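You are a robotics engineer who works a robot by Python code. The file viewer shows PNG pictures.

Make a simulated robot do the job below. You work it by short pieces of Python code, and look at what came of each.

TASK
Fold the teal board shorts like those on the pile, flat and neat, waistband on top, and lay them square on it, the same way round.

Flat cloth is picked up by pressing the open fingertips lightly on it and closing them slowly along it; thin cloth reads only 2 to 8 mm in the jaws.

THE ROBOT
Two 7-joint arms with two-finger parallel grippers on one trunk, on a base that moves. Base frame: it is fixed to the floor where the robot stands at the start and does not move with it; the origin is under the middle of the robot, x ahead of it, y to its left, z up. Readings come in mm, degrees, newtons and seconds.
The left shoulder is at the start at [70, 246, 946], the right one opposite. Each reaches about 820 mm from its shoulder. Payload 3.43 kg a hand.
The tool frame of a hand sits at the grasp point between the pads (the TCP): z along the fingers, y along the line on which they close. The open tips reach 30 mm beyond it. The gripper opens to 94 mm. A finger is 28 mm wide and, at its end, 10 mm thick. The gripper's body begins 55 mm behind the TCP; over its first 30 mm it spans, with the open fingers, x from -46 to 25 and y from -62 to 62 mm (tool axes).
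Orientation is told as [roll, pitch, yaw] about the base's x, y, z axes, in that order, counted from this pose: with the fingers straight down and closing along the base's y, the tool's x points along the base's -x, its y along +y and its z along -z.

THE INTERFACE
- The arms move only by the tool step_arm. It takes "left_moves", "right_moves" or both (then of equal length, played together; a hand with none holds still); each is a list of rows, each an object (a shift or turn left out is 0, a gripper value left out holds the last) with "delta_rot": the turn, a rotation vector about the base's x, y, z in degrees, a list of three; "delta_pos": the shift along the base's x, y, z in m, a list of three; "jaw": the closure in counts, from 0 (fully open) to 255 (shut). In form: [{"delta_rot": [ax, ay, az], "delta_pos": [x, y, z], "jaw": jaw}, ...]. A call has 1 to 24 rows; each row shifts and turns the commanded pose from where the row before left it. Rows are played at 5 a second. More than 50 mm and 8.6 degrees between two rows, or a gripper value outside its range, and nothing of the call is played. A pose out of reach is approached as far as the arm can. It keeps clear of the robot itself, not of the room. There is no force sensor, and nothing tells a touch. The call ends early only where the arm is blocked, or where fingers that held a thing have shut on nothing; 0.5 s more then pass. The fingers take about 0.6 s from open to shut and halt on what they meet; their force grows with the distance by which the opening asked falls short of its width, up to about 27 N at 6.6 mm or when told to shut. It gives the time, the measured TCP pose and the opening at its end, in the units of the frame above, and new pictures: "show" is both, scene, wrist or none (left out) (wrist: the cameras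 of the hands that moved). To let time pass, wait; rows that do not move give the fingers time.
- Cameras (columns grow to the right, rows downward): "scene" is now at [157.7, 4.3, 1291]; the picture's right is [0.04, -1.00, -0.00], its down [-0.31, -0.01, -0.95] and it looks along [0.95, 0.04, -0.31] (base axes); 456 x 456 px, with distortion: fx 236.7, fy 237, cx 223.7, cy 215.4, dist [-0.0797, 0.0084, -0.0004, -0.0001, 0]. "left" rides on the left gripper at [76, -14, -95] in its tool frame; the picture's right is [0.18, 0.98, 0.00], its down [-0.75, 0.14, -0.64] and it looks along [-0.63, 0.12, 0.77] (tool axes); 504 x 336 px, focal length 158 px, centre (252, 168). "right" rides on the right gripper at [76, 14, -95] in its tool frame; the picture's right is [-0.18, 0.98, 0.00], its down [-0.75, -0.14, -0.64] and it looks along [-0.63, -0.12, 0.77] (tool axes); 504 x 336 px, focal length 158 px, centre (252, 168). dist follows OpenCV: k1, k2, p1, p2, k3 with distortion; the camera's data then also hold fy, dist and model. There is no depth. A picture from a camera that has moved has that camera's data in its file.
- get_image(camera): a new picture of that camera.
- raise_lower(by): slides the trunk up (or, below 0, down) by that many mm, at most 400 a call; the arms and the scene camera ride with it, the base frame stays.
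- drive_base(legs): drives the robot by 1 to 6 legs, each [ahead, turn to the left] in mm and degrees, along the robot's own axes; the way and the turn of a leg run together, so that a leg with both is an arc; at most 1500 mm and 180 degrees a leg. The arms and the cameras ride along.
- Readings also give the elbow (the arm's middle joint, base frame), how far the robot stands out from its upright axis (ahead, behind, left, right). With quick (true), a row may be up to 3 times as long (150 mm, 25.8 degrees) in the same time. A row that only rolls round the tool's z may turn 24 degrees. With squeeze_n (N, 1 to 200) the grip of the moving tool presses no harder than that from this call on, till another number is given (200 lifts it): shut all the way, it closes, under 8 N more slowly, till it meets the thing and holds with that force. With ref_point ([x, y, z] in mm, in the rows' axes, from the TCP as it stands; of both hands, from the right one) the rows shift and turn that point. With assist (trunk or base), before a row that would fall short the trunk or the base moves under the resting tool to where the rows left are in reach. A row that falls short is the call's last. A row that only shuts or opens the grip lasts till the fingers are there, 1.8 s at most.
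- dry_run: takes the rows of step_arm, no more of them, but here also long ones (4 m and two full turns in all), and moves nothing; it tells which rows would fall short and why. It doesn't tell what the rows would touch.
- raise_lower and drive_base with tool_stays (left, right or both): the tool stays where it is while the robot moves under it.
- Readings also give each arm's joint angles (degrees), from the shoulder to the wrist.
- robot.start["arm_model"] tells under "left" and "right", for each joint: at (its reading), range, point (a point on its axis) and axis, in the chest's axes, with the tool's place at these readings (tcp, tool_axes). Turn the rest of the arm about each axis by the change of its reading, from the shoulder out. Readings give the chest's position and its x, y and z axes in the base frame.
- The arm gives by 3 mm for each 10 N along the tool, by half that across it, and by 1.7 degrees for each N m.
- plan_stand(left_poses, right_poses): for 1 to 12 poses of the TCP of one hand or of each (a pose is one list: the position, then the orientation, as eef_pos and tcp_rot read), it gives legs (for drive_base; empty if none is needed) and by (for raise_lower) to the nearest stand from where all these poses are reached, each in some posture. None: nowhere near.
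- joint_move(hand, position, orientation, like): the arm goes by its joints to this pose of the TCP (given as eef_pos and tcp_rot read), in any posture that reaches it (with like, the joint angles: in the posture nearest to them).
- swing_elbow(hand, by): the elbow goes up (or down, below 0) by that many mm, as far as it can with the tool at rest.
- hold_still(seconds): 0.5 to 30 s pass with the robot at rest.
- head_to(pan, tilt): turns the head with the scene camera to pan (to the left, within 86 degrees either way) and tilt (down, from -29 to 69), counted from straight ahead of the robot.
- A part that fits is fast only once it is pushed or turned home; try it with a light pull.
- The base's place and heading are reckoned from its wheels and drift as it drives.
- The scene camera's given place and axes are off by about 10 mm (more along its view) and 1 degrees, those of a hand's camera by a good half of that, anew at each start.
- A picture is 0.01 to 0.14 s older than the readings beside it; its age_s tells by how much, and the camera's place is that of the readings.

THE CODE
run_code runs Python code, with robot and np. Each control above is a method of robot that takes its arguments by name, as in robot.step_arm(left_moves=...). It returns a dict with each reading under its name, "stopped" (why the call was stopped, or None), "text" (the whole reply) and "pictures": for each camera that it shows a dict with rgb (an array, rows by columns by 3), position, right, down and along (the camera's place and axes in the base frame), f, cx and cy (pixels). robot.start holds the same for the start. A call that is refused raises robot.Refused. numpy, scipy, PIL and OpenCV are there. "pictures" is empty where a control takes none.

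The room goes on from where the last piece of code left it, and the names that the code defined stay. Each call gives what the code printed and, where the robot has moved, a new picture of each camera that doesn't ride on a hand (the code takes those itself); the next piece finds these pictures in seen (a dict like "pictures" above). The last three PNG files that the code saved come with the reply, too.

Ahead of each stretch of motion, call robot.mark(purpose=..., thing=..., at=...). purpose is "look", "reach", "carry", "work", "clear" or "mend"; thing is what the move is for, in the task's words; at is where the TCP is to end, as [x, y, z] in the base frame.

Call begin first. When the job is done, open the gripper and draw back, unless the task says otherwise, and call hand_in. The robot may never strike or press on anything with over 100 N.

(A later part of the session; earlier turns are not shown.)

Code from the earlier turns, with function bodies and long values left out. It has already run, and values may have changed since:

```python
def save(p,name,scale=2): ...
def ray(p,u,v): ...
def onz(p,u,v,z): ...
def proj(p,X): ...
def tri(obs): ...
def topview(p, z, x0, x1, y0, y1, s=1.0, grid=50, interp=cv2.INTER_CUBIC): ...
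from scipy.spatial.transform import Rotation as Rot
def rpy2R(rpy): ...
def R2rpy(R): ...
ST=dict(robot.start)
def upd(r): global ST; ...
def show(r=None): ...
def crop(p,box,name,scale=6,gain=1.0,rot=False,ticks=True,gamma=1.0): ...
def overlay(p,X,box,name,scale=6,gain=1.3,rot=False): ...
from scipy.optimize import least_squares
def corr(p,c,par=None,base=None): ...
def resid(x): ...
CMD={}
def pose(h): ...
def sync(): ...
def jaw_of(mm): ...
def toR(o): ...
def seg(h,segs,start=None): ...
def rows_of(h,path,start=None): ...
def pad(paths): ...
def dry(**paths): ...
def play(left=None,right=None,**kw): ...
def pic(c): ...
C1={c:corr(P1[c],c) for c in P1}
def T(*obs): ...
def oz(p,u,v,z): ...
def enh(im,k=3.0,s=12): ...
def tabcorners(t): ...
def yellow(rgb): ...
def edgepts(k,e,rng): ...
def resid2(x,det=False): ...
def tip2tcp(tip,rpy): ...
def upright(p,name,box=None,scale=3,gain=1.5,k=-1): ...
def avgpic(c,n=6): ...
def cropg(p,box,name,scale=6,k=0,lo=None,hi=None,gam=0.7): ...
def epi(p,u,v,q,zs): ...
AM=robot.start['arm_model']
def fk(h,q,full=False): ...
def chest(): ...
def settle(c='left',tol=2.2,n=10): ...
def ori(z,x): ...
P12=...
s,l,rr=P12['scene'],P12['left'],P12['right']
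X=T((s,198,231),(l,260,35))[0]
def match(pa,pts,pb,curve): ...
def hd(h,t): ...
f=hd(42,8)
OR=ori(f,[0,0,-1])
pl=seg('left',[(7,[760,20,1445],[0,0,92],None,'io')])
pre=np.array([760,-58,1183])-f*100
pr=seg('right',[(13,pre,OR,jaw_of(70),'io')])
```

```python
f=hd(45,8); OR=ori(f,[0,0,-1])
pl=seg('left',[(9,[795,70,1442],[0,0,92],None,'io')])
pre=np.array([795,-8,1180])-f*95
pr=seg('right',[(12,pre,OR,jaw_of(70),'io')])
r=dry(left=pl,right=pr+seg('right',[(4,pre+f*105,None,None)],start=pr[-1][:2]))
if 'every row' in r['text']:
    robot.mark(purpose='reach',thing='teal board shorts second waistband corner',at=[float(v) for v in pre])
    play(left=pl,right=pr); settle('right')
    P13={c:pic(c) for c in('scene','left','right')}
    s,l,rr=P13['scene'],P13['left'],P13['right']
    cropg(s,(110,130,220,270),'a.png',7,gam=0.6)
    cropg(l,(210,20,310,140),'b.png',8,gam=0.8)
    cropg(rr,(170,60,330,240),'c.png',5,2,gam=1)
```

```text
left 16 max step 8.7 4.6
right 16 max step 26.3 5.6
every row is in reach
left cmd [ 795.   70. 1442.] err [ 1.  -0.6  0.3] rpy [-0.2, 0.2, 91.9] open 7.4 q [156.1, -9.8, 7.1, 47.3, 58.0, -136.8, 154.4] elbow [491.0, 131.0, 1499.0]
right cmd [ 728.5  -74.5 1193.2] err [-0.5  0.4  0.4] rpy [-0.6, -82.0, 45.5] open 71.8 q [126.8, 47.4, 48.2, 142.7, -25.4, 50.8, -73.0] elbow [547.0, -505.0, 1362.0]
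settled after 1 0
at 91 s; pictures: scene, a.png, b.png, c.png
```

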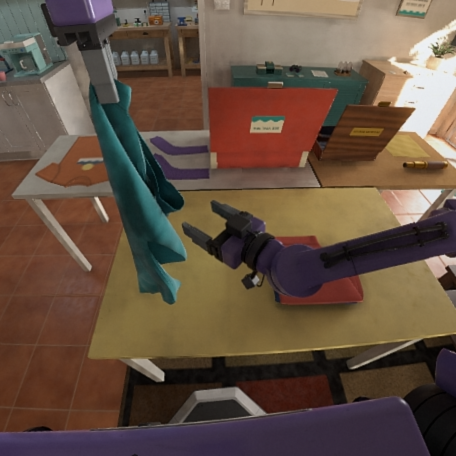

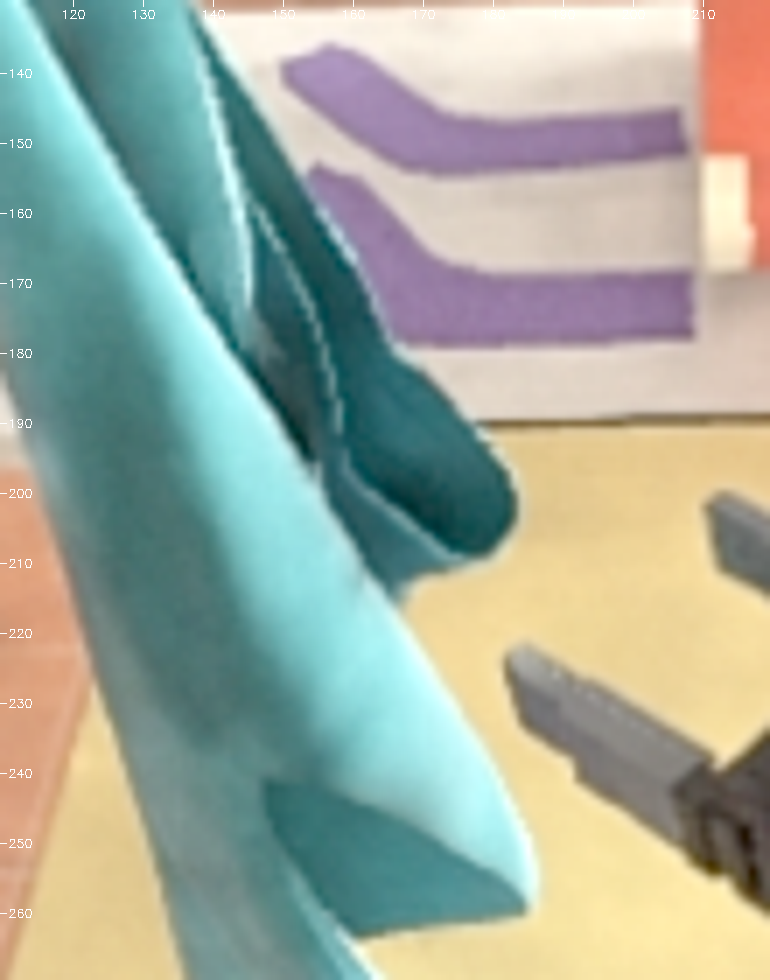

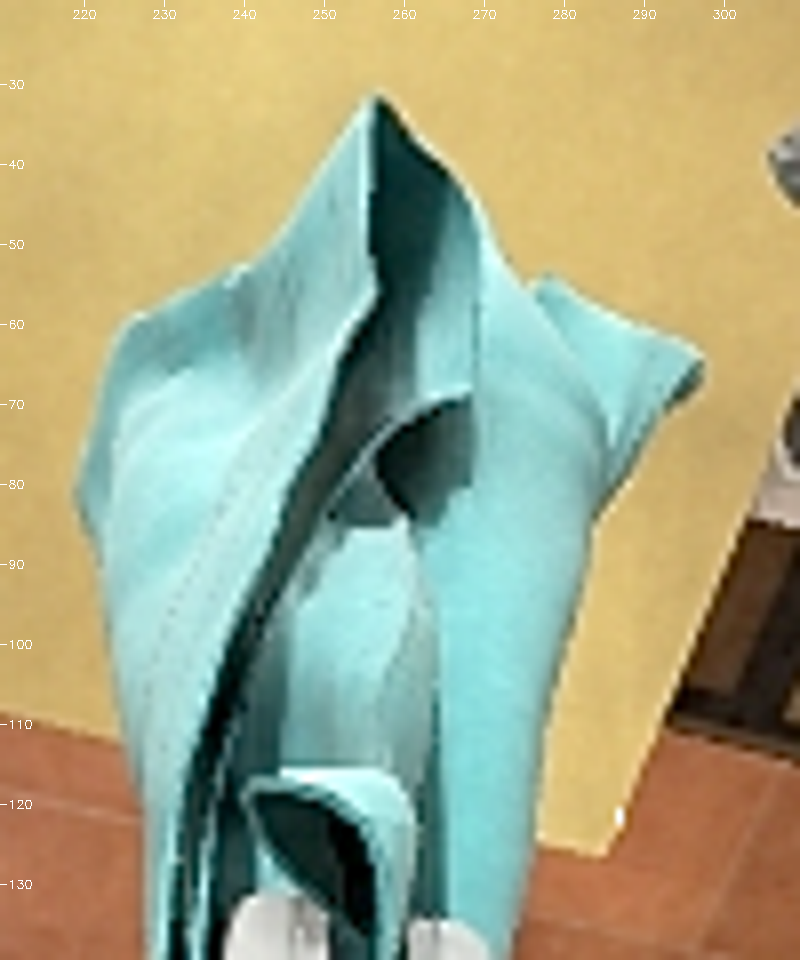

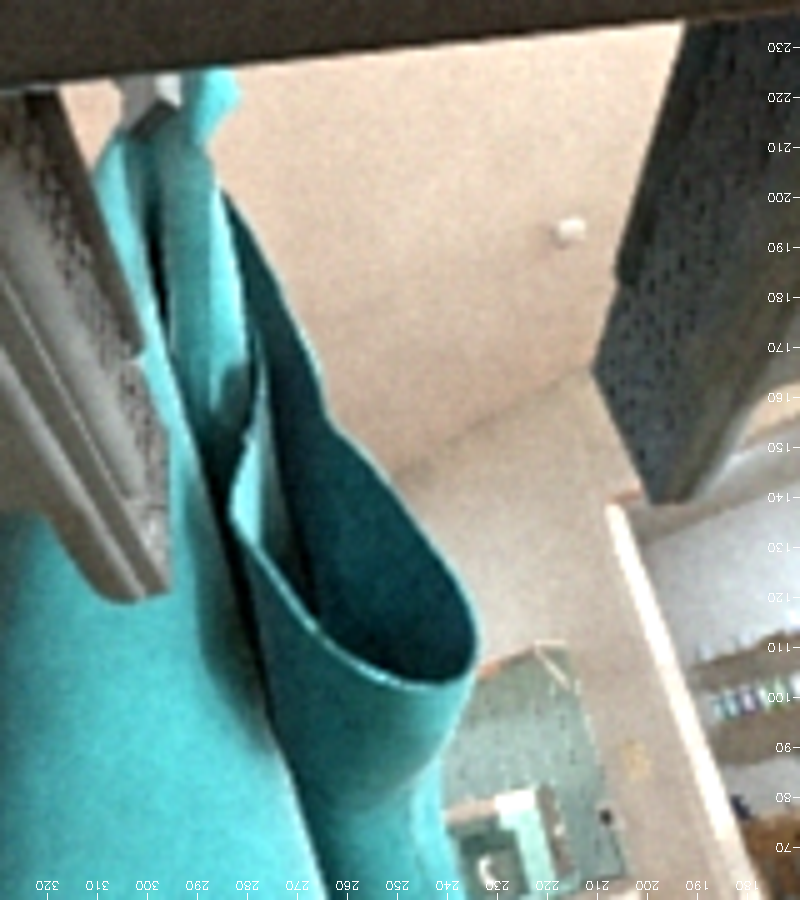

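```python
loopR=[(272,177),(264,155),(255,147),(243,131),(235,118),(234,110),(237,104),(243,102.5),(254,105),(265,112),(275,124),(283,136),(279,153),(278,170)]
LP=match(s,[(162,171),(166,180),(174,186),(181,195),(183.5,201),(182,207),(178,209.5),(172,207),(165,202),(158.5,195),(157,183)],rr,loopR)
print('left');LP2=match(l,[(256.5,56),(256,45),(256,35),(257,31.5),(262,38),(267,42),(269,50),(269,60),(268.5,69)],rr,loopR)
print('leg fold');LF=match(s,[(156,197),(162,208),(167,216),(175,228),(183,244)],rr,[(292,160),(286,140),(279,115),(274,92),(268,72),(262,55),(255,30)])
```

```text
(162, 171) [268.5 167.4] (array([ 799.9,   14.5, 1264.4]), [0.0, 0.0])
(166, 180) [234.4 109.2] (array([ 868. ,   26.9, 1185.3]), [0.1, 0.1])
(174, 186) [252.8 144. ] (array([ 804.4,   -2.6, 1220.3]), [0.0, 0.0])
(181, 195) [268.5 167.4] (array([ 762.7,  -21.5, 1232.4]), [0.0, 0.0])
(183.5, 201) [234.4 109.2] (array([ 806.5,  -17.2, 1172.5]), [0.1, 0.1])
(182, 207) [242.9 102.5] (array([ 793.5,  -13.9, 1166.5]), [0.0, 0.0])
(178, 209.5) [258.5 107.9] (array([ 779.3,   -6.7, 1173.7]), [0.1, 0.1])
(172, 207) [271.1 119.4] (array([ 773.5,    3.7, 1188.4]), [0.0, 0.0])
(165, 202) [279.8 131.2] (array([ 772.5,   15.4, 1205.5]), [0.4, 0.4])
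(158.5, 195) [271.1 119.4] (array([ 800.9,   33.8, 1199.4]), [0.1, 0.1])
(157, 183) [246.5 103.3] (array([ 862.2,   48.5, 1181.9]), [0.0, 0.0])
left
(256.5, 56) [265.  157.8] (array([ 801.5,   12. , 1247.3]), [0.1, 0.1])
(256, 45) [254.1 145.8] (array([ 805. ,   -0.3, 1223.9]), [0.2, 0.2])
(256, 35) [236.7 104.6] (array([ 806.8,  -12.4, 1168.8]), [0.0, 0.0])
(257, 31.5) [237.3 121.7] (array([ 806.6,  -17.1, 1186.5]), [0.0, 0.0])
(262, 38) [244.1 102.8] (array([ 795.2,  -10.9, 1167.4]), [0.1, 0.1])
(267, 42) [259.2 150.8] (array([ 788.9,   -7.5, 1224.4]), [0.0, 0.0])
(269, 50) [268.5 167.4] (array([ 785.5,    0.5, 1252. ]), [0.0, 0.0])
(269, 60) [277.2 127.2] (array([ 776.6,   15.9, 1201.7]), [0.1, 0.1])
(268.5, 69) [282.9 136.6] (array([ 776.5,   26.7, 1217.6]), [1.4, 1.4])
leg fold
(156, 197) [282.4 127.2] (array([ 784.5,   35.3, 1209.1]), [0.0, 0.0])
(162, 208) [275.6  99.5] (array([ 785.9,   29.1, 1173.7]), [0.1, 0.1])
(167, 216) [268.1  72.3] (array([ 787.3,   23. , 1145. ]), [0.0, 0.0])
(175, 228) [255.  30.] (array([ 781.1,    7.9, 1110.1]), [2.0, 2.0])
(183, 244) [255.  30.] (array([ 741.2,  -19.8, 1113.8]), [12.5, 12.5])
at 91 s; pictures: none, as the robot has not moved
```

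```python
f=hd(54,12); e=np.array([-0.2,0.47,0.86]); OR=ori(f,-e); print(OR*100)
g=np.array([798,-10,1182.])-4*f
pr=seg('right',[(5,g-f*48,OR,jaw_of(48),'i'),(4,g,None,None,'o')])
r=dry(right=pr)
if 'every row' in r['text']:
    robot.mark(purpose='reach',thing='teal board shorts second waistband corner',at=[float(v) for v in g])
    play(right=pr)
    P14={c:pic(c) for c in('scene','left','right')}
    s,l,rr=P14['scene'],P14['left'],P14['right']
    cropg(s,(130,150,230,250),'a.png',8,gam=0.6)
    cropg(l,(210,0,310,110),'b.png',8,gam=0.8)
    cropg(rr,(170,60,330,240),'c.png',5,2,gam=1)
```

```text
[[ 24.6 -78.   57.5]
 [-40.9  45.4  79.1]
 [-87.9 -43.  -20.8]]
right 9 max step 15.2 7.4
every row is in reach
right cmd [ 795.7  -13.2 1182.8] err [-0.7  0.5  0.4] rpy [-64.3, -61.4, 121.1] open 47.7 q [125.2, 31.3, 49.0, 121.4, -29.9, 32.4, -76.9] elbow [586.0, -437.0, 1384.0]
at 95 s; pictures: scene, a.png, b.png, c.png
```

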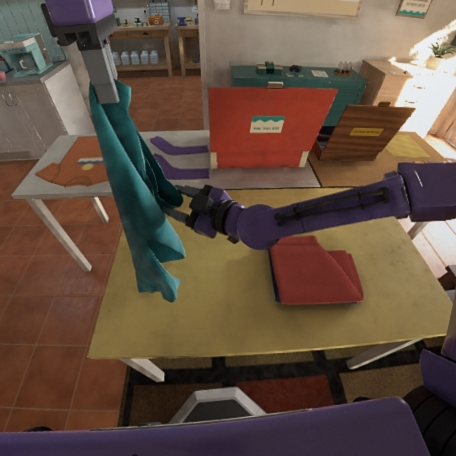

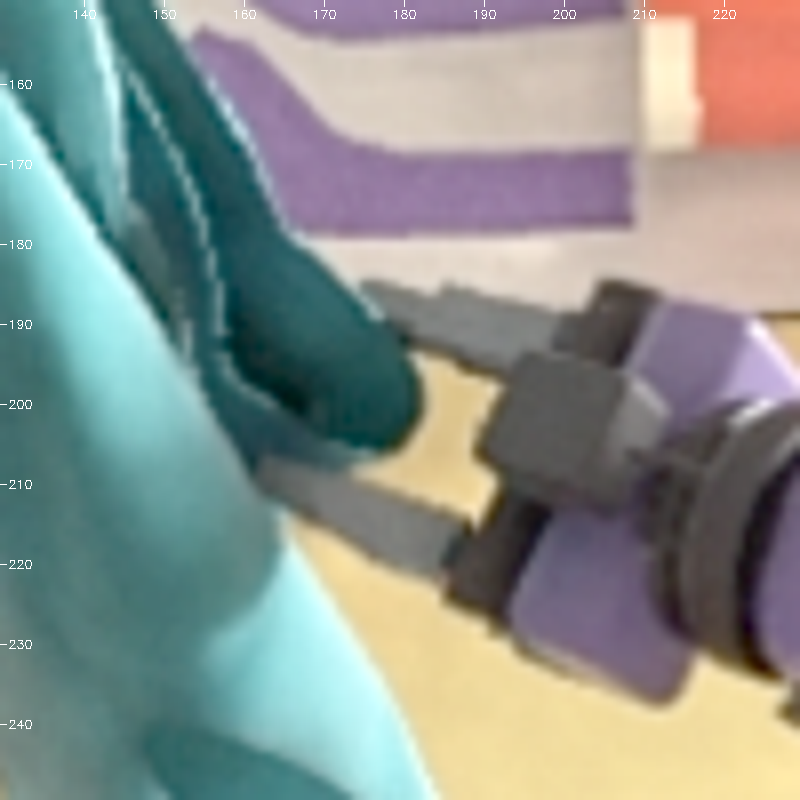

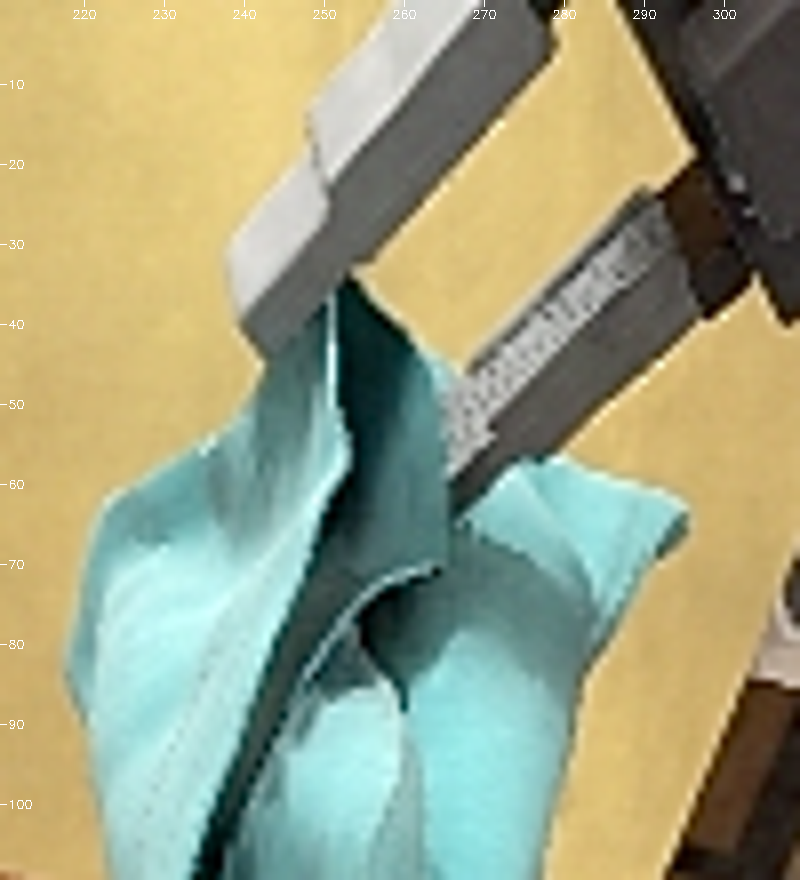

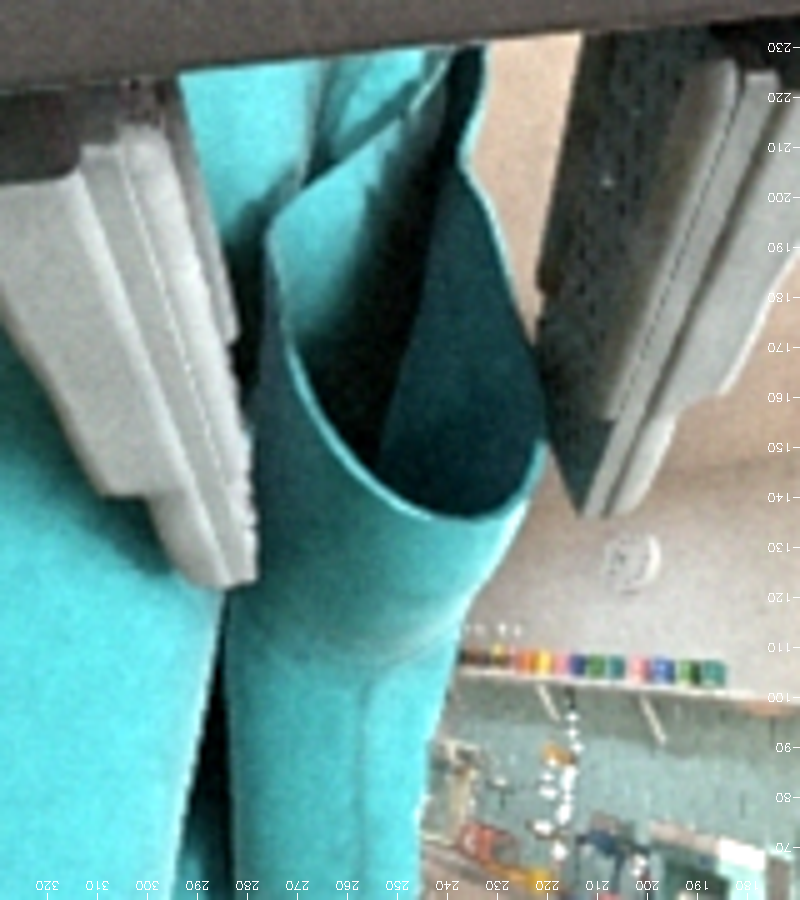

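```python
g2=g+11*f-3*OR[:,1]
pr=seg('right',[(2,g2,None,None),(3,None,None,255),(1,None,None,255)])
robot.mark(purpose='reach',thing='teal board shorts second waistband corner',at=[float(v) for v in g2])
play(right=pr)
P14={c:pic(c) for c in('scene','left','right')}
s,l,rr=P14['scene'],P14['left'],P14['right']
cropg(s,(130,150,230,250),'a.png',8,gam=0.6)
cropg(l,(210,0,310,110),'b.png',8,gam=0.8)
cropg(rr,(170,60,330,240),'c.png',5,2,gam=1)
```

```text
right cmd [ 804.4   -5.8 1181.8] err [-0.9  0.9  0.8] rpy [-64.2, -61.5, 120.9] open 4.1 q [124.3, 29.5, 49.7, 118.9, -29.6, 31.7, -76.0] elbow [592.0, -429.0, 1383.0]
at 102 s; pictures: scene, a.png, b.png, c.png
```

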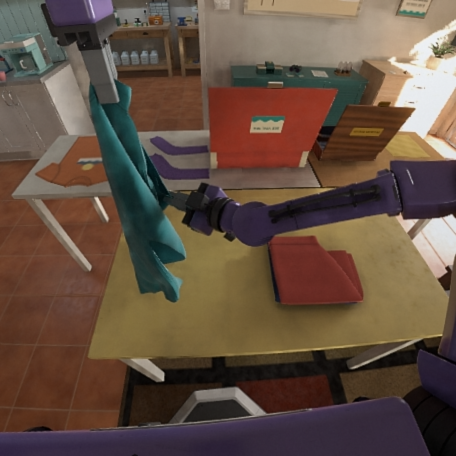

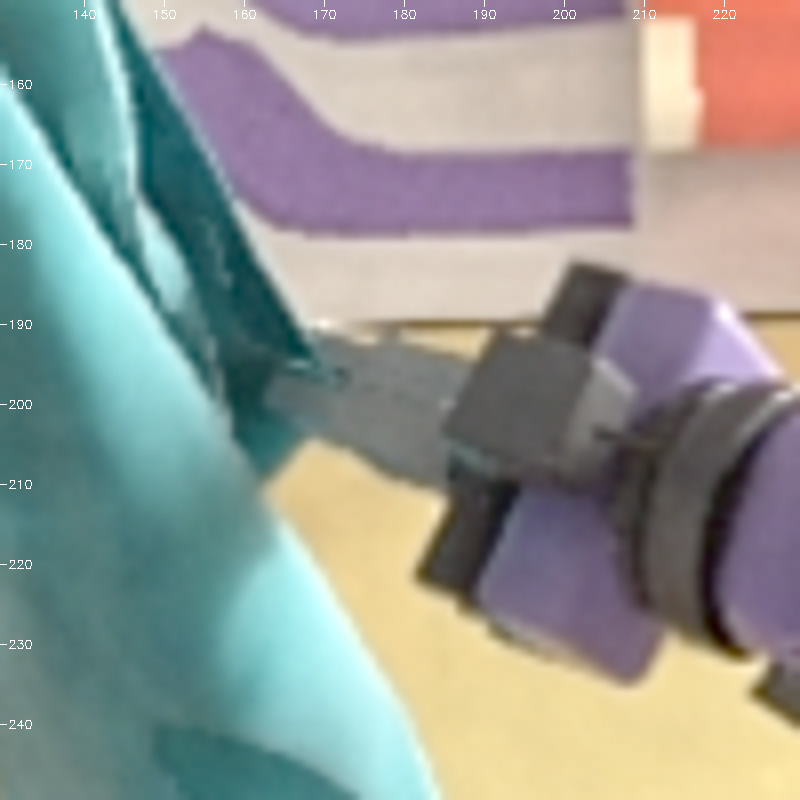

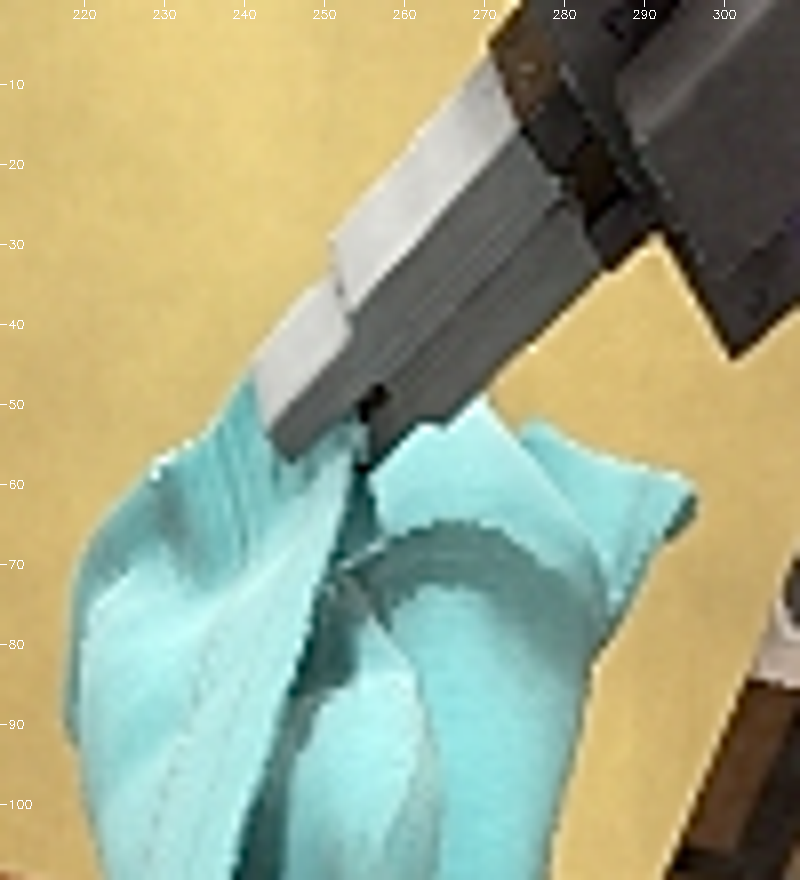

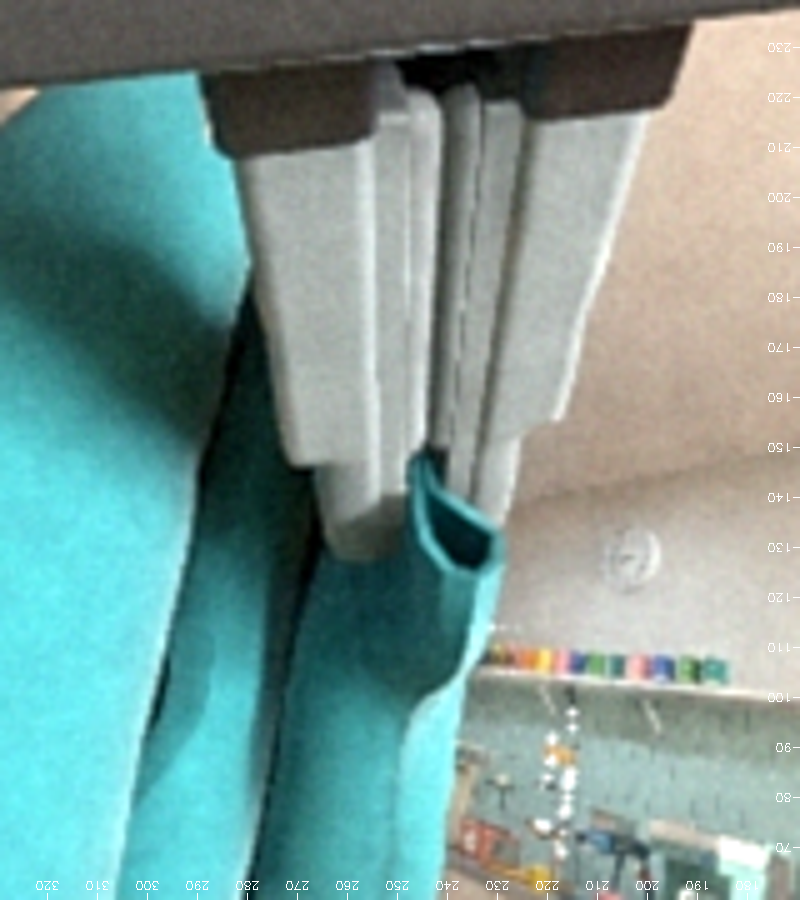

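```python
pl=seg('left',[(12,[785,105,1410],[0,0,0],None),(12,[780,140,1370],[0,5,-90],None)])
pr=seg('right',[(12,[790,-85,1265],ori(hd(75,45),[0,-1,-1]),None,'i'),(12,[780,-130,1370],[0,-10,90],None,'o')])
print([int(np.linalg.norm(a[0]-b[0])) for a,b in zip(pl,pr)])
r=dry(left=pl,right=pr)
if 'every row' in r['text']:
    robot.mark(purpose='work',thing='teal board shorts',at=[780,-130,1370])
    play(left=pl,right=pr); settle('scene')
    P15={c:pic(c) for c in('scene','left','right')}
    s,l,rr=P15['scene'],P15['left'],P15['right']
    cropg(s,(40,90,320,340),'a.png',4,gam=0.8)
    save(l,'b.png');save(rr,'c.png')
```

```text
[266, 262, 257, 253, 249, 245, 242, 239, 237, 237, 237, 239, 236, 235, 236, 237, 239, 242, 246, 250, 255, 260, 265, 270]
left 24 max step 4.4 7.7
right 24 max step 12.4 4.0
every row is in reach
left cmd [ 780.  140. 1370.] err [ 0.9 -0.7 -0.7] rpy [0.0, 5.3, -90.0] open 7.4 q [151.5, 23.5, 47.0, 74.9, 3.5, -126.1, -14.4] elbow [493.0, 280.0, 1482.0]
right cmd [ 780. -130. 1370.] err [0.  0.4 0.1] rpy [-0.1, -10.2, 90.1] open 4.1 q [156.1, 10.3, 39.2, 73.0, 19.4, -106.1, -21.9] elbow [499.0, -342.0, 1505.0]
settled after 7 0
at 114 s; pictures: scene, a.png, b.png, c.png
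```

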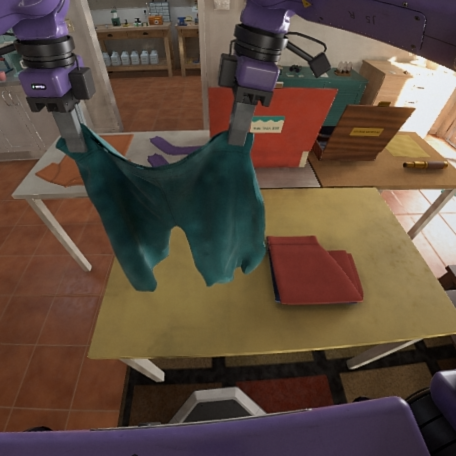

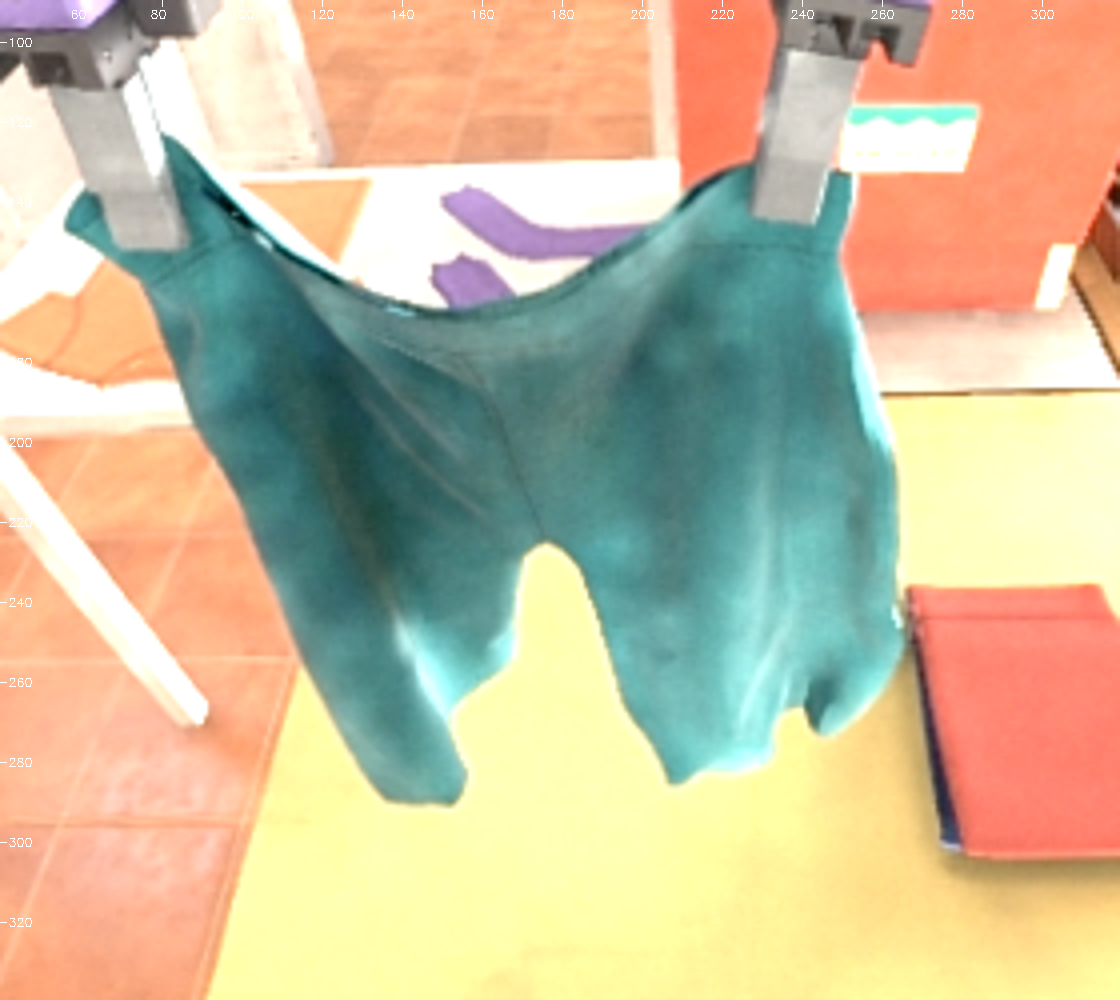

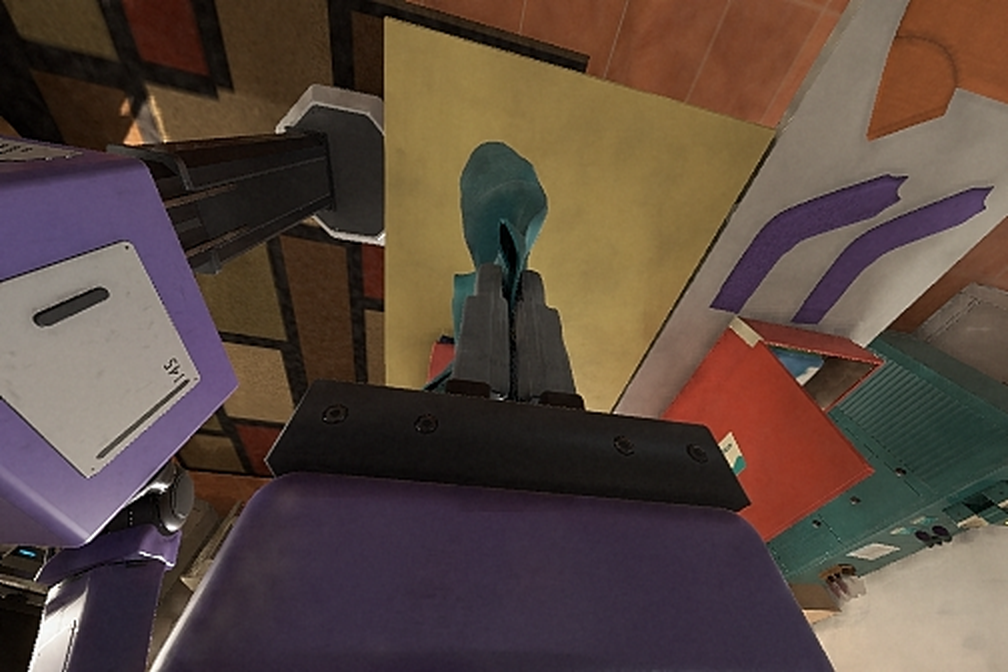

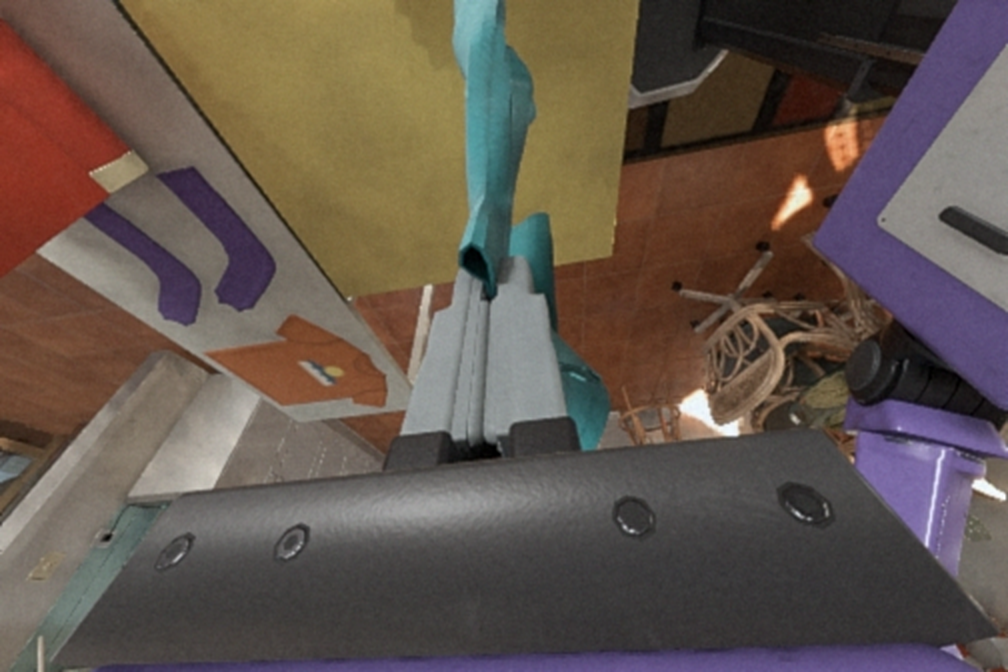

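```python
cropg(rr,(215,90,320,235),'a.png',7,gam=0.8)
cur=[(278,160),(281,168),(290,178),(299,188),(303,198),(303,212),(298,224)]
E=match(s,[(205,144),(190,156),(175,164),(155,168),(135,165),(118,158),(105,149)],rr,cur)
def onplane(p,u,v,p0,n):
    o,d=ray(p,u+.5,v+.5); return o+d*((np.array(p0)-o)@n)/(d@n)
for u,v in((81,122),(228,131),(252,132),(56,147),(176,225),(208,285),(152,290),(168,252),(265,250)): print((u,v),onplane(s,u,v,[780,0,0],np.array([1,0,0])))
```

```text
(205, 144) [300.1 190.8] (array([ 741.1,  -74.3, 1357.2]), [0.1, 0.1])
(190, 156) [298.8 187.7] (array([ 737.3,  -49.8, 1338.9]), [0.1, 0.1])
(175, 164) [300.1 190.8] (array([ 732.2,  -25.1, 1328.3]), [0.0, 0.0])
(155, 168) [303.  200.6] (array([ 726.3,    6.2, 1326.3]), [0.0, 0.0])
(135, 165) [302.3 213.7] (array([ 727.2,   36.4, 1332.8]), [0.1, 0.1])
(118, 158) [298. 224.] (array([ 734.7,   62. , 1340.2]), [1.6, 1.6])
(105, 149) [298. 224.] (array([ 737. ,   76.1, 1345. ]), [11.6, 11.6])
(81, 122) [ 780.   121.1 1382.1]
(228, 131) [ 780.  -112.6 1357.1]
(252, 132) [ 780.  -153.  1354.5]
(56, 147) [ 780.   182.9 1340.1]
(176, 225) [ 780.     5.3 1119.9]
(208, 285) [780.  -57.8 792. ]
(152, 290) [780.  138.4 771.5]
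(168, 252) [ 780.    43.  1006.3]
(265, 250) [ 780.  -226.2  994.5]
at 114 s; pictures: a.png
```

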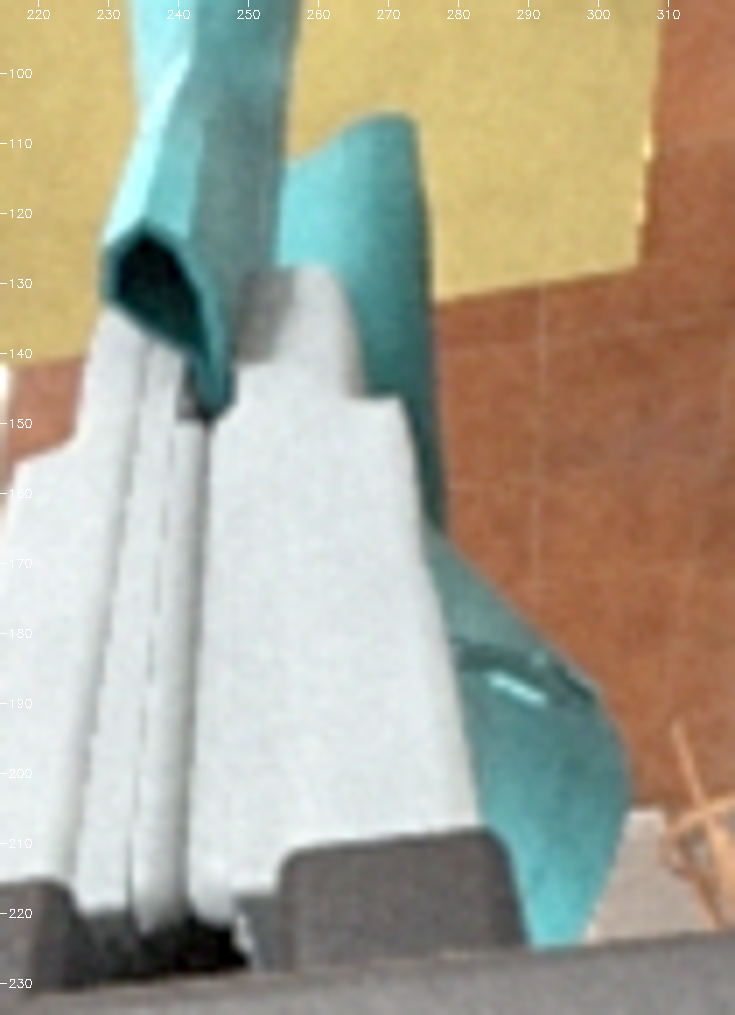

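```python
pl=seg('left',[(6,[780,160,1358],[0,25,-90],None,'io')])
pr=seg('right',[(6,[780,-148,1372],[0,0,90],None,'io')])
r=dry(left=pl,right=pr)
if 'every row' in r['text']:
    robot.mark(purpose='work',thing='teal board shorts',at=[780,-148,1372])
    play(left=pl,right=pr); settle('scene')
    P16={c:pic(c) for c in('scene','left','right')}
    s,l,rr=P16['scene'],P16['left'],P16['right']
    cropg(s,(20,90,320,340),'a.png',4,gam=0.8)
    cropg(l,(190,0,320,210),'b.png',4);cropg(rr,(190,0,320,235),'c.png',4)
```

```text
left 6 max step 4.9 4.2
right 6 max step 3.8 2.1
every row is in reach
left cmd [ 780.  160. 1358.] err [ 0.9 -1.6 -0.2] rpy [0.2, 25.2, -89.7] open 7.0 q [152.7, 17.2, 42.9, 78.1, -3.3, -132.3, -10.6] elbow [494.0, 250.0, 1492.0]
right cmd [ 780. -148. 1372.] err [-0.2  0.3  0.6] rpy [0.1, -0.1, 90.1] open 4.1 q [156.6, 6.2, 37.1, 70.1, 19.7, -115.1, -18.5] elbow [497.0, -322.0, 1507.0]
settled after 5 0
at 121 s; pictures: scene, a.png, b.png, c.png
```

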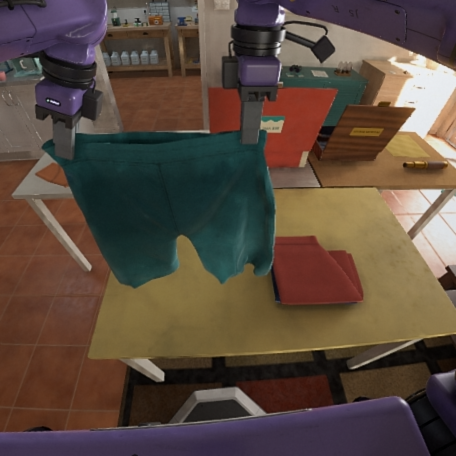

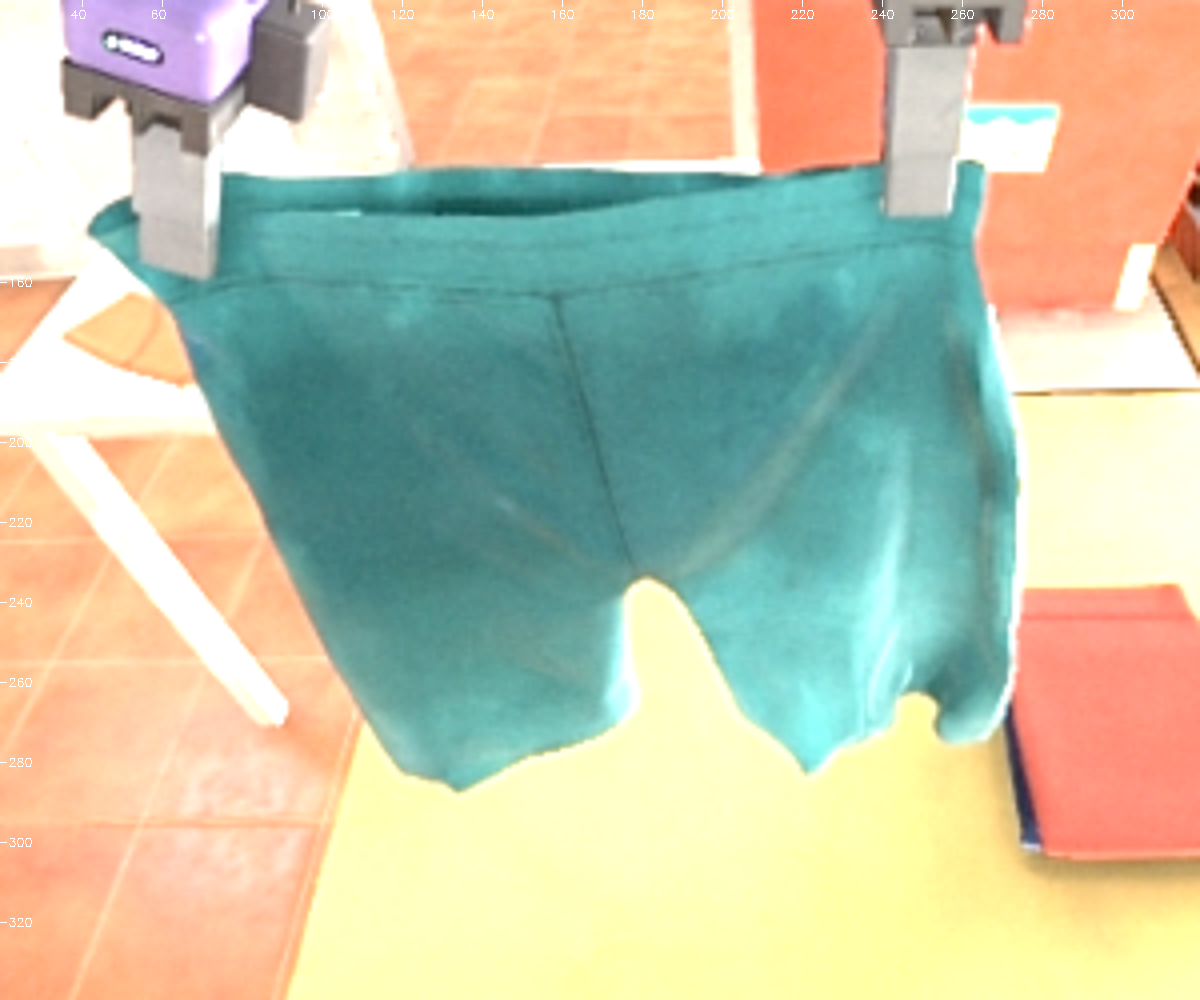

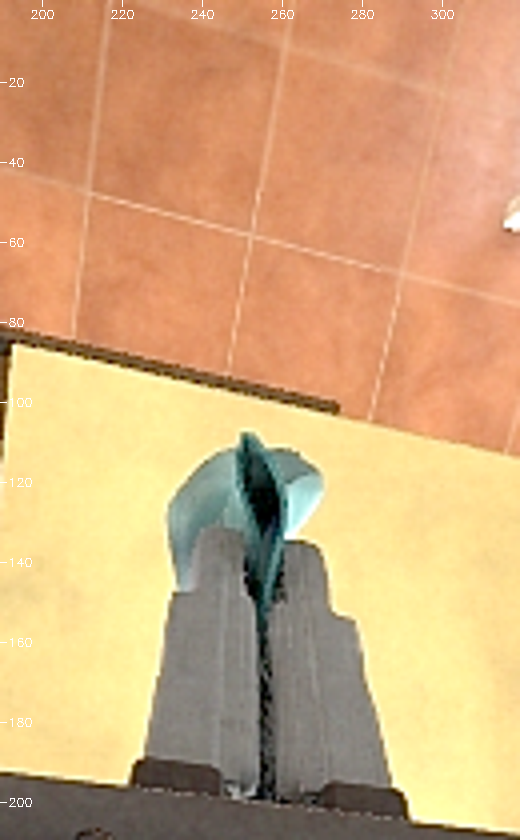

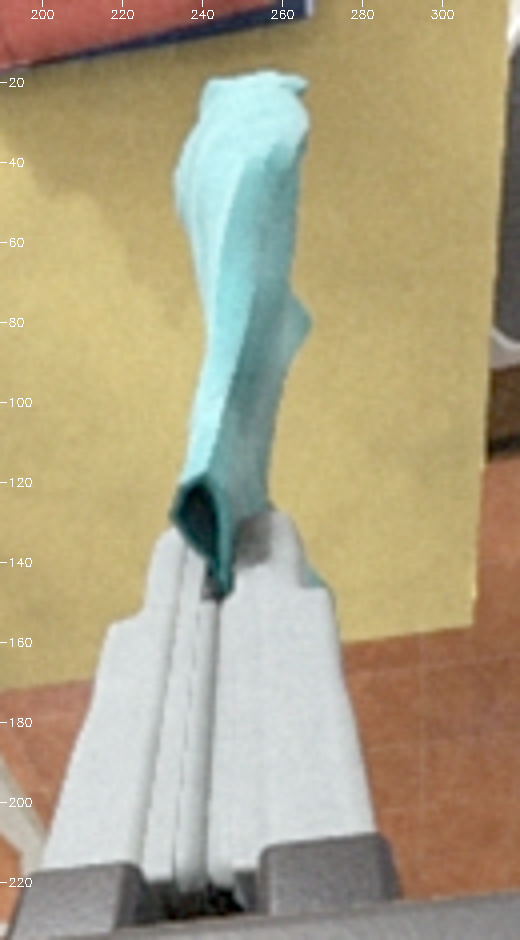

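```python
def base_now(): return np.array(ST['robot x, y, heading'],float)
def Tb(b):
    M=np.eye(4);M[:3,:3]=Rot.from_euler('z',b[2],degrees=True).as_matrix();M[:2,3]=b[:2];return M
def ik(h,P,Rt,q0,b,zc,elb=None,it=60):
    """world pose -> joints, base b, chest height zc; elb = preferred elbow direction (chest frame)"""
    M=np.linalg.inv(Tb(b));p=M[:3,:3]@P+M[:3,3]-np.array([0,0,zc+4.7]);Rr=M[:3,:3]@Rt
    lo,hi=np.array(AM[h]['range']).T
    def res(q):
        a,B,pts,_=fk(h,q,True)
        r=list(a-p)+list(Rot.from_matrix(B@Rr.T).as_rotvec(degrees=True)*3)+list((q-q0)*0.004)
        return r
    s=least_squares(res,np.clip(q0,lo+1,hi-1),bounds=(lo,hi),max_nfev=it)
    a,B,pts,_=fk(h,s.x,True);W=Tb(b)
    pw=(pts+np.array([0,0,zc+4.7]))@W[:3,:3].T+W[:3,3]
    return s.x,float(np.linalg.norm(s.fun[:6])),pw
def emul(b,dz=0):
    M=Tb(base_now())@np.linalg.inv(Tb(b))
    return lambda path:[(M[:3,:3]@p+M[:3,3]-np.array([0,0,dz]),M[:3,:3]@Rm,j) for p,Rm,j in path]
def ride(b,h,dz=0):
    M=Tb(b)@np.linalg.inv(Tb(base_now()));p,Rm=CMD[h]
    return M[:3,:3]@p+M[:3,3]+np.array([0,0,dz]),M[:3,:3]@Rm
def RX(a): return Rot.from_euler('x',a,degrees=True).as_matrix()
def RY(a): return Rot.from_euler('y',a,degrees=True).as_matrix()
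def RZ(a): return Rot.from_euler('z',a,degrees=True).as_matrix()
# grip points (where the band's edge leaves each finger), in the tool frame
GP={'left':np.array([-14,0,-8.]),'right':np.array([-14,0,13.])}
gL=CMD['left'][0]+CMD['left'][1]@GP['left'];gR=CMD['right'][0]+CMD['right'][1]@GP['right'];print(gL,gR)
SP=278.
def hold(xc,y,z,tl,tr,ol=25,orr=0,ang=90):
    """band along x, right hand far; tl,tr: tilt of fingers toward +y; ol,orr: outward lean"""
    Q=RZ(ang-90)
    RL=Q@RX(tl)@RZ(90)@rpy2R([0,ol,-90]);RR=Q@RX(tr)@RZ(90)@rpy2R([0,orr,90])
    c=np.array([xc,y,z]);d=Q@np.array([SP/2,0,0])
    return (c-d-RL@GP['left'],RL),(c+d-RR@GP['right'],RR)
b1=[385,-35,32]
L0,R0_=ride(b1,'left'),ride(b1,'right');print(L0[0],R0_[0])
hs=[hold(835,355,1340,20,50,15,20),hold(835,355,1080,20,40,15,20),hold(835,80,930,10,20,20,10)]
pl=seg('left',[(8,h[0][0],h[0][1],None) for h in hs],start=L0);pr=seg('right',[(8,h[1][0],h[1][1],None) for h in hs],start=R0_)
E=emul(b1);r=dry(left=E(pl),right=E(pr))
```

```text
[ 780.   143.9 1359.3] [ 780. -134. 1359.]
[ 696.6  411.8 1358. ] [ 852.9  146.4 1372. ]
left 24 max step 39.2 7.7
right 24 max step 38.5 8.9
every row is in reach
at 121 s; pictures: scene
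```

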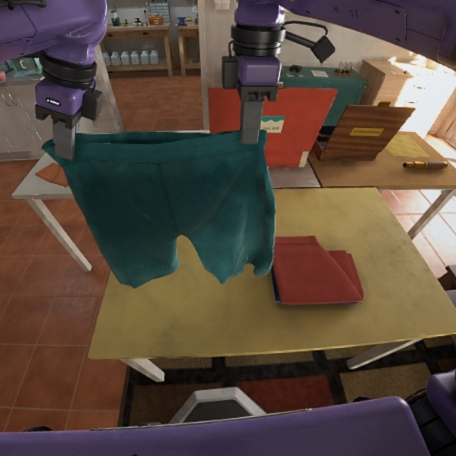

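```python
for hdg in(32,15,0,-10):
    b2=[385,-35,hdg];E=emul(b2)
    hs=[hold(835,80,960,10,20,20,10),hold(835,-70,880,0,20,20,10),hold(835,-200,835,0,20,20,10)]
    pl=seg('left',[(8,h[0][0],h[0][1],None) for h in hs],start=ride(b2,'left'));pr=seg('right',[(8,h[1][0],h[1][1],None) for h in hs],start=ride(b2,'right'))
    print('heading',hdg);r=dry(left=E(pl),right=E(pr))
```

```text
heading 32
left 24 max step 65.0 7.5
right 24 max step 53.2 7.7
left hand would fall short: row 14, 16, 17, 18, 19, 20, 21, 22, 23, 24 (row 14: the arm would meet the robot's body; short by 7.0 mm and 0.0 degrees; no clear posture reaches the last pose from here; with assist the robot looks for a place from which the rows are in reach)
heading 15
left 24 max step 59.6 9.6
right 24 max step 52.1 9.7
left hand would fall short: row 20, 21, 22, 23, 24 (row 20: the arm would meet the robot's body; short by 3.0 mm and 0.0 degrees; no clear posture reaches the last pose from here; it does with the tool turned by [-27.0, 7.0, 10.0] degrees about the base axes; with assist the robot looks for a place from which the rows are in reach)
heading 0
left 24 max step 57.6 11.4
right 24 max step 57.5 11.5
every row is in reach
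heading -10
left 24 max step 58.1 12.7
right 24 max step 63.5 12.7
right hand would fall short: row 8, 9 (row 8: the arm would meet the robot's body; short by 20.0 mm and 4.0 degrees; another posture of the arm reaches the last pose; with assist the robot looks for a place from which the rows are in reach)
at 121 s; pictures: scene
```

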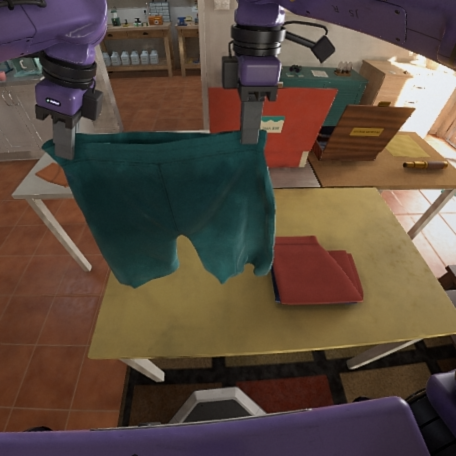

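```python
print('leg foot',oz(P16['scene'],162,379,0),'base front',T((C1['scene'],187,384),(P16['scene'],205,390)))
robot.mark(purpose='carry',thing='teal board shorts',at=[853,146,1372])
r=upd(robot.drive_base(legs=[[105,30.5]])); show(); sync()
gL=CMD['left'][0]+CMD['left'][1]@GP['left'];gR=CMD['right'][0]+CMD['right'][1]@GP['right'];print(gL,gR,np.linalg.norm(gL-gR))
```

```text
leg foot [598.8 235.3   0. ] base front (array([456.2, -47.5, 947.9]), [8.3, 8.3])
t 122.9 stopped None
left [691.1, 409.3, 1358.5] [-0.2, 25.3, -59.0] open 7.4 elbow [399.0, 342.0, 1492.0] q [152.7, 16.9, 42.7, 77.8, -2.7, -132.7, -10.8]
right [847.6, 146.1, 1373.1] [0.0, -0.2, 120.9] open 4.1 elbow [695.1, -147.0, 1507.0] q [156.6, 6.2, 37.0, 70.1, 19.7, -115.1, -18.5]
base [380.9, -38.2, 32.1] chest [381.2, -40.1, 1255.6] out [550.0, 270.0, 390.0, 340.0]
[ 699.4  395.5 1359.7] [ 840.4  158.2 1360.1] 276.0925362685597
at 123 s; pictures: scene
```

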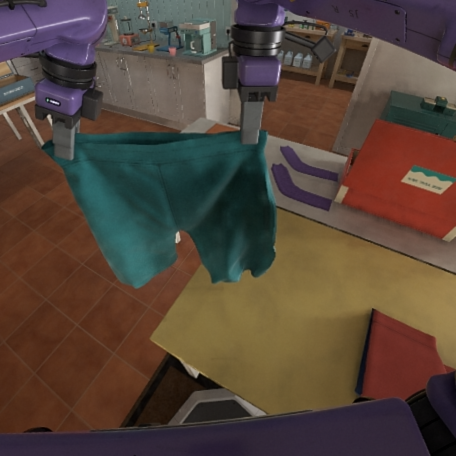

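```python
s=pic('scene');print('corner now',oz(s,150,339,791),'was 571,301')
def holdpath(p0,segs):
    L=[];Rr=[];p=np.array(p0,float)
    for n,p1,*e in segs:
        p1=np.array(p1,float);e=e[0] if e else ''
        for i in range(1,n+1):
            t=i/n
            if e=='io': t=0.5*t+0.5*(0.5-0.5*np.cos(np.pi*t))
            elif e=='o': t=0.5*t+0.5*np.sin(np.pi/2*t)
            elif e=='i': t=0.5*t+0.5*(1-np.cos(np.pi/2*t))
            a,b=hold(*(p+(p1-p)*t));L.append((a[0],a[1],255));Rr.append((b[0],b[1],255))
        p=p1
    return L,Rr
SP=277.
H0=[770,277,1360,0,0,25,0,30.8]
H1=[835,355,1320,20,48,18,18,90]
H2=[835,355,1180,20,42,18,16,90]
pl,pr=holdpath(H0,[(15,H1,'i'),(6,H2,'o')])
r=dry(left=pl,right=pr)
if 'every row' in r['text']:
    robot.mark(purpose='carry',thing='teal board shorts',at=[float(v) for v in pr[-1][0]])
    play(left=pl,right=pr); settle('left')
    P17={c:pic(c) for c in('scene','left','right')}
    save(P17['scene'],'a.png');save(P17['left'],'b.png');save(P17['right'],'c.png')
```

```text
corner now [568.1 291.9 791. ] was 571,301
left 21 max step 29.8 5.2
right 21 max step 29.6 5.8
every row is in reach
left cmd [ 680.7  356.1 1176.9] err [ 0.3  1.7 -0.8] rpy [21.0, 17.0, 6.1] open 7.4 q [153.2, 1.1, 26.3, 99.7, -7.5, -91.8, 37.3] elbow [443.0, 283.0, 1498.0]
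right cmd [ 983.4  344.1 1192.2] err [ 0.1  2.1 -1.3] rpy [-43.0, 11.8, 169.3] open 4.1 q [120.8, 6.2, 46.7, 61.7, -37.2, -36.9, -92.7] elbow [797.0, -78.0, 1382.0]
settled after 4 8
at 138 s; pictures: scene, a.png, b.png, c.png
```

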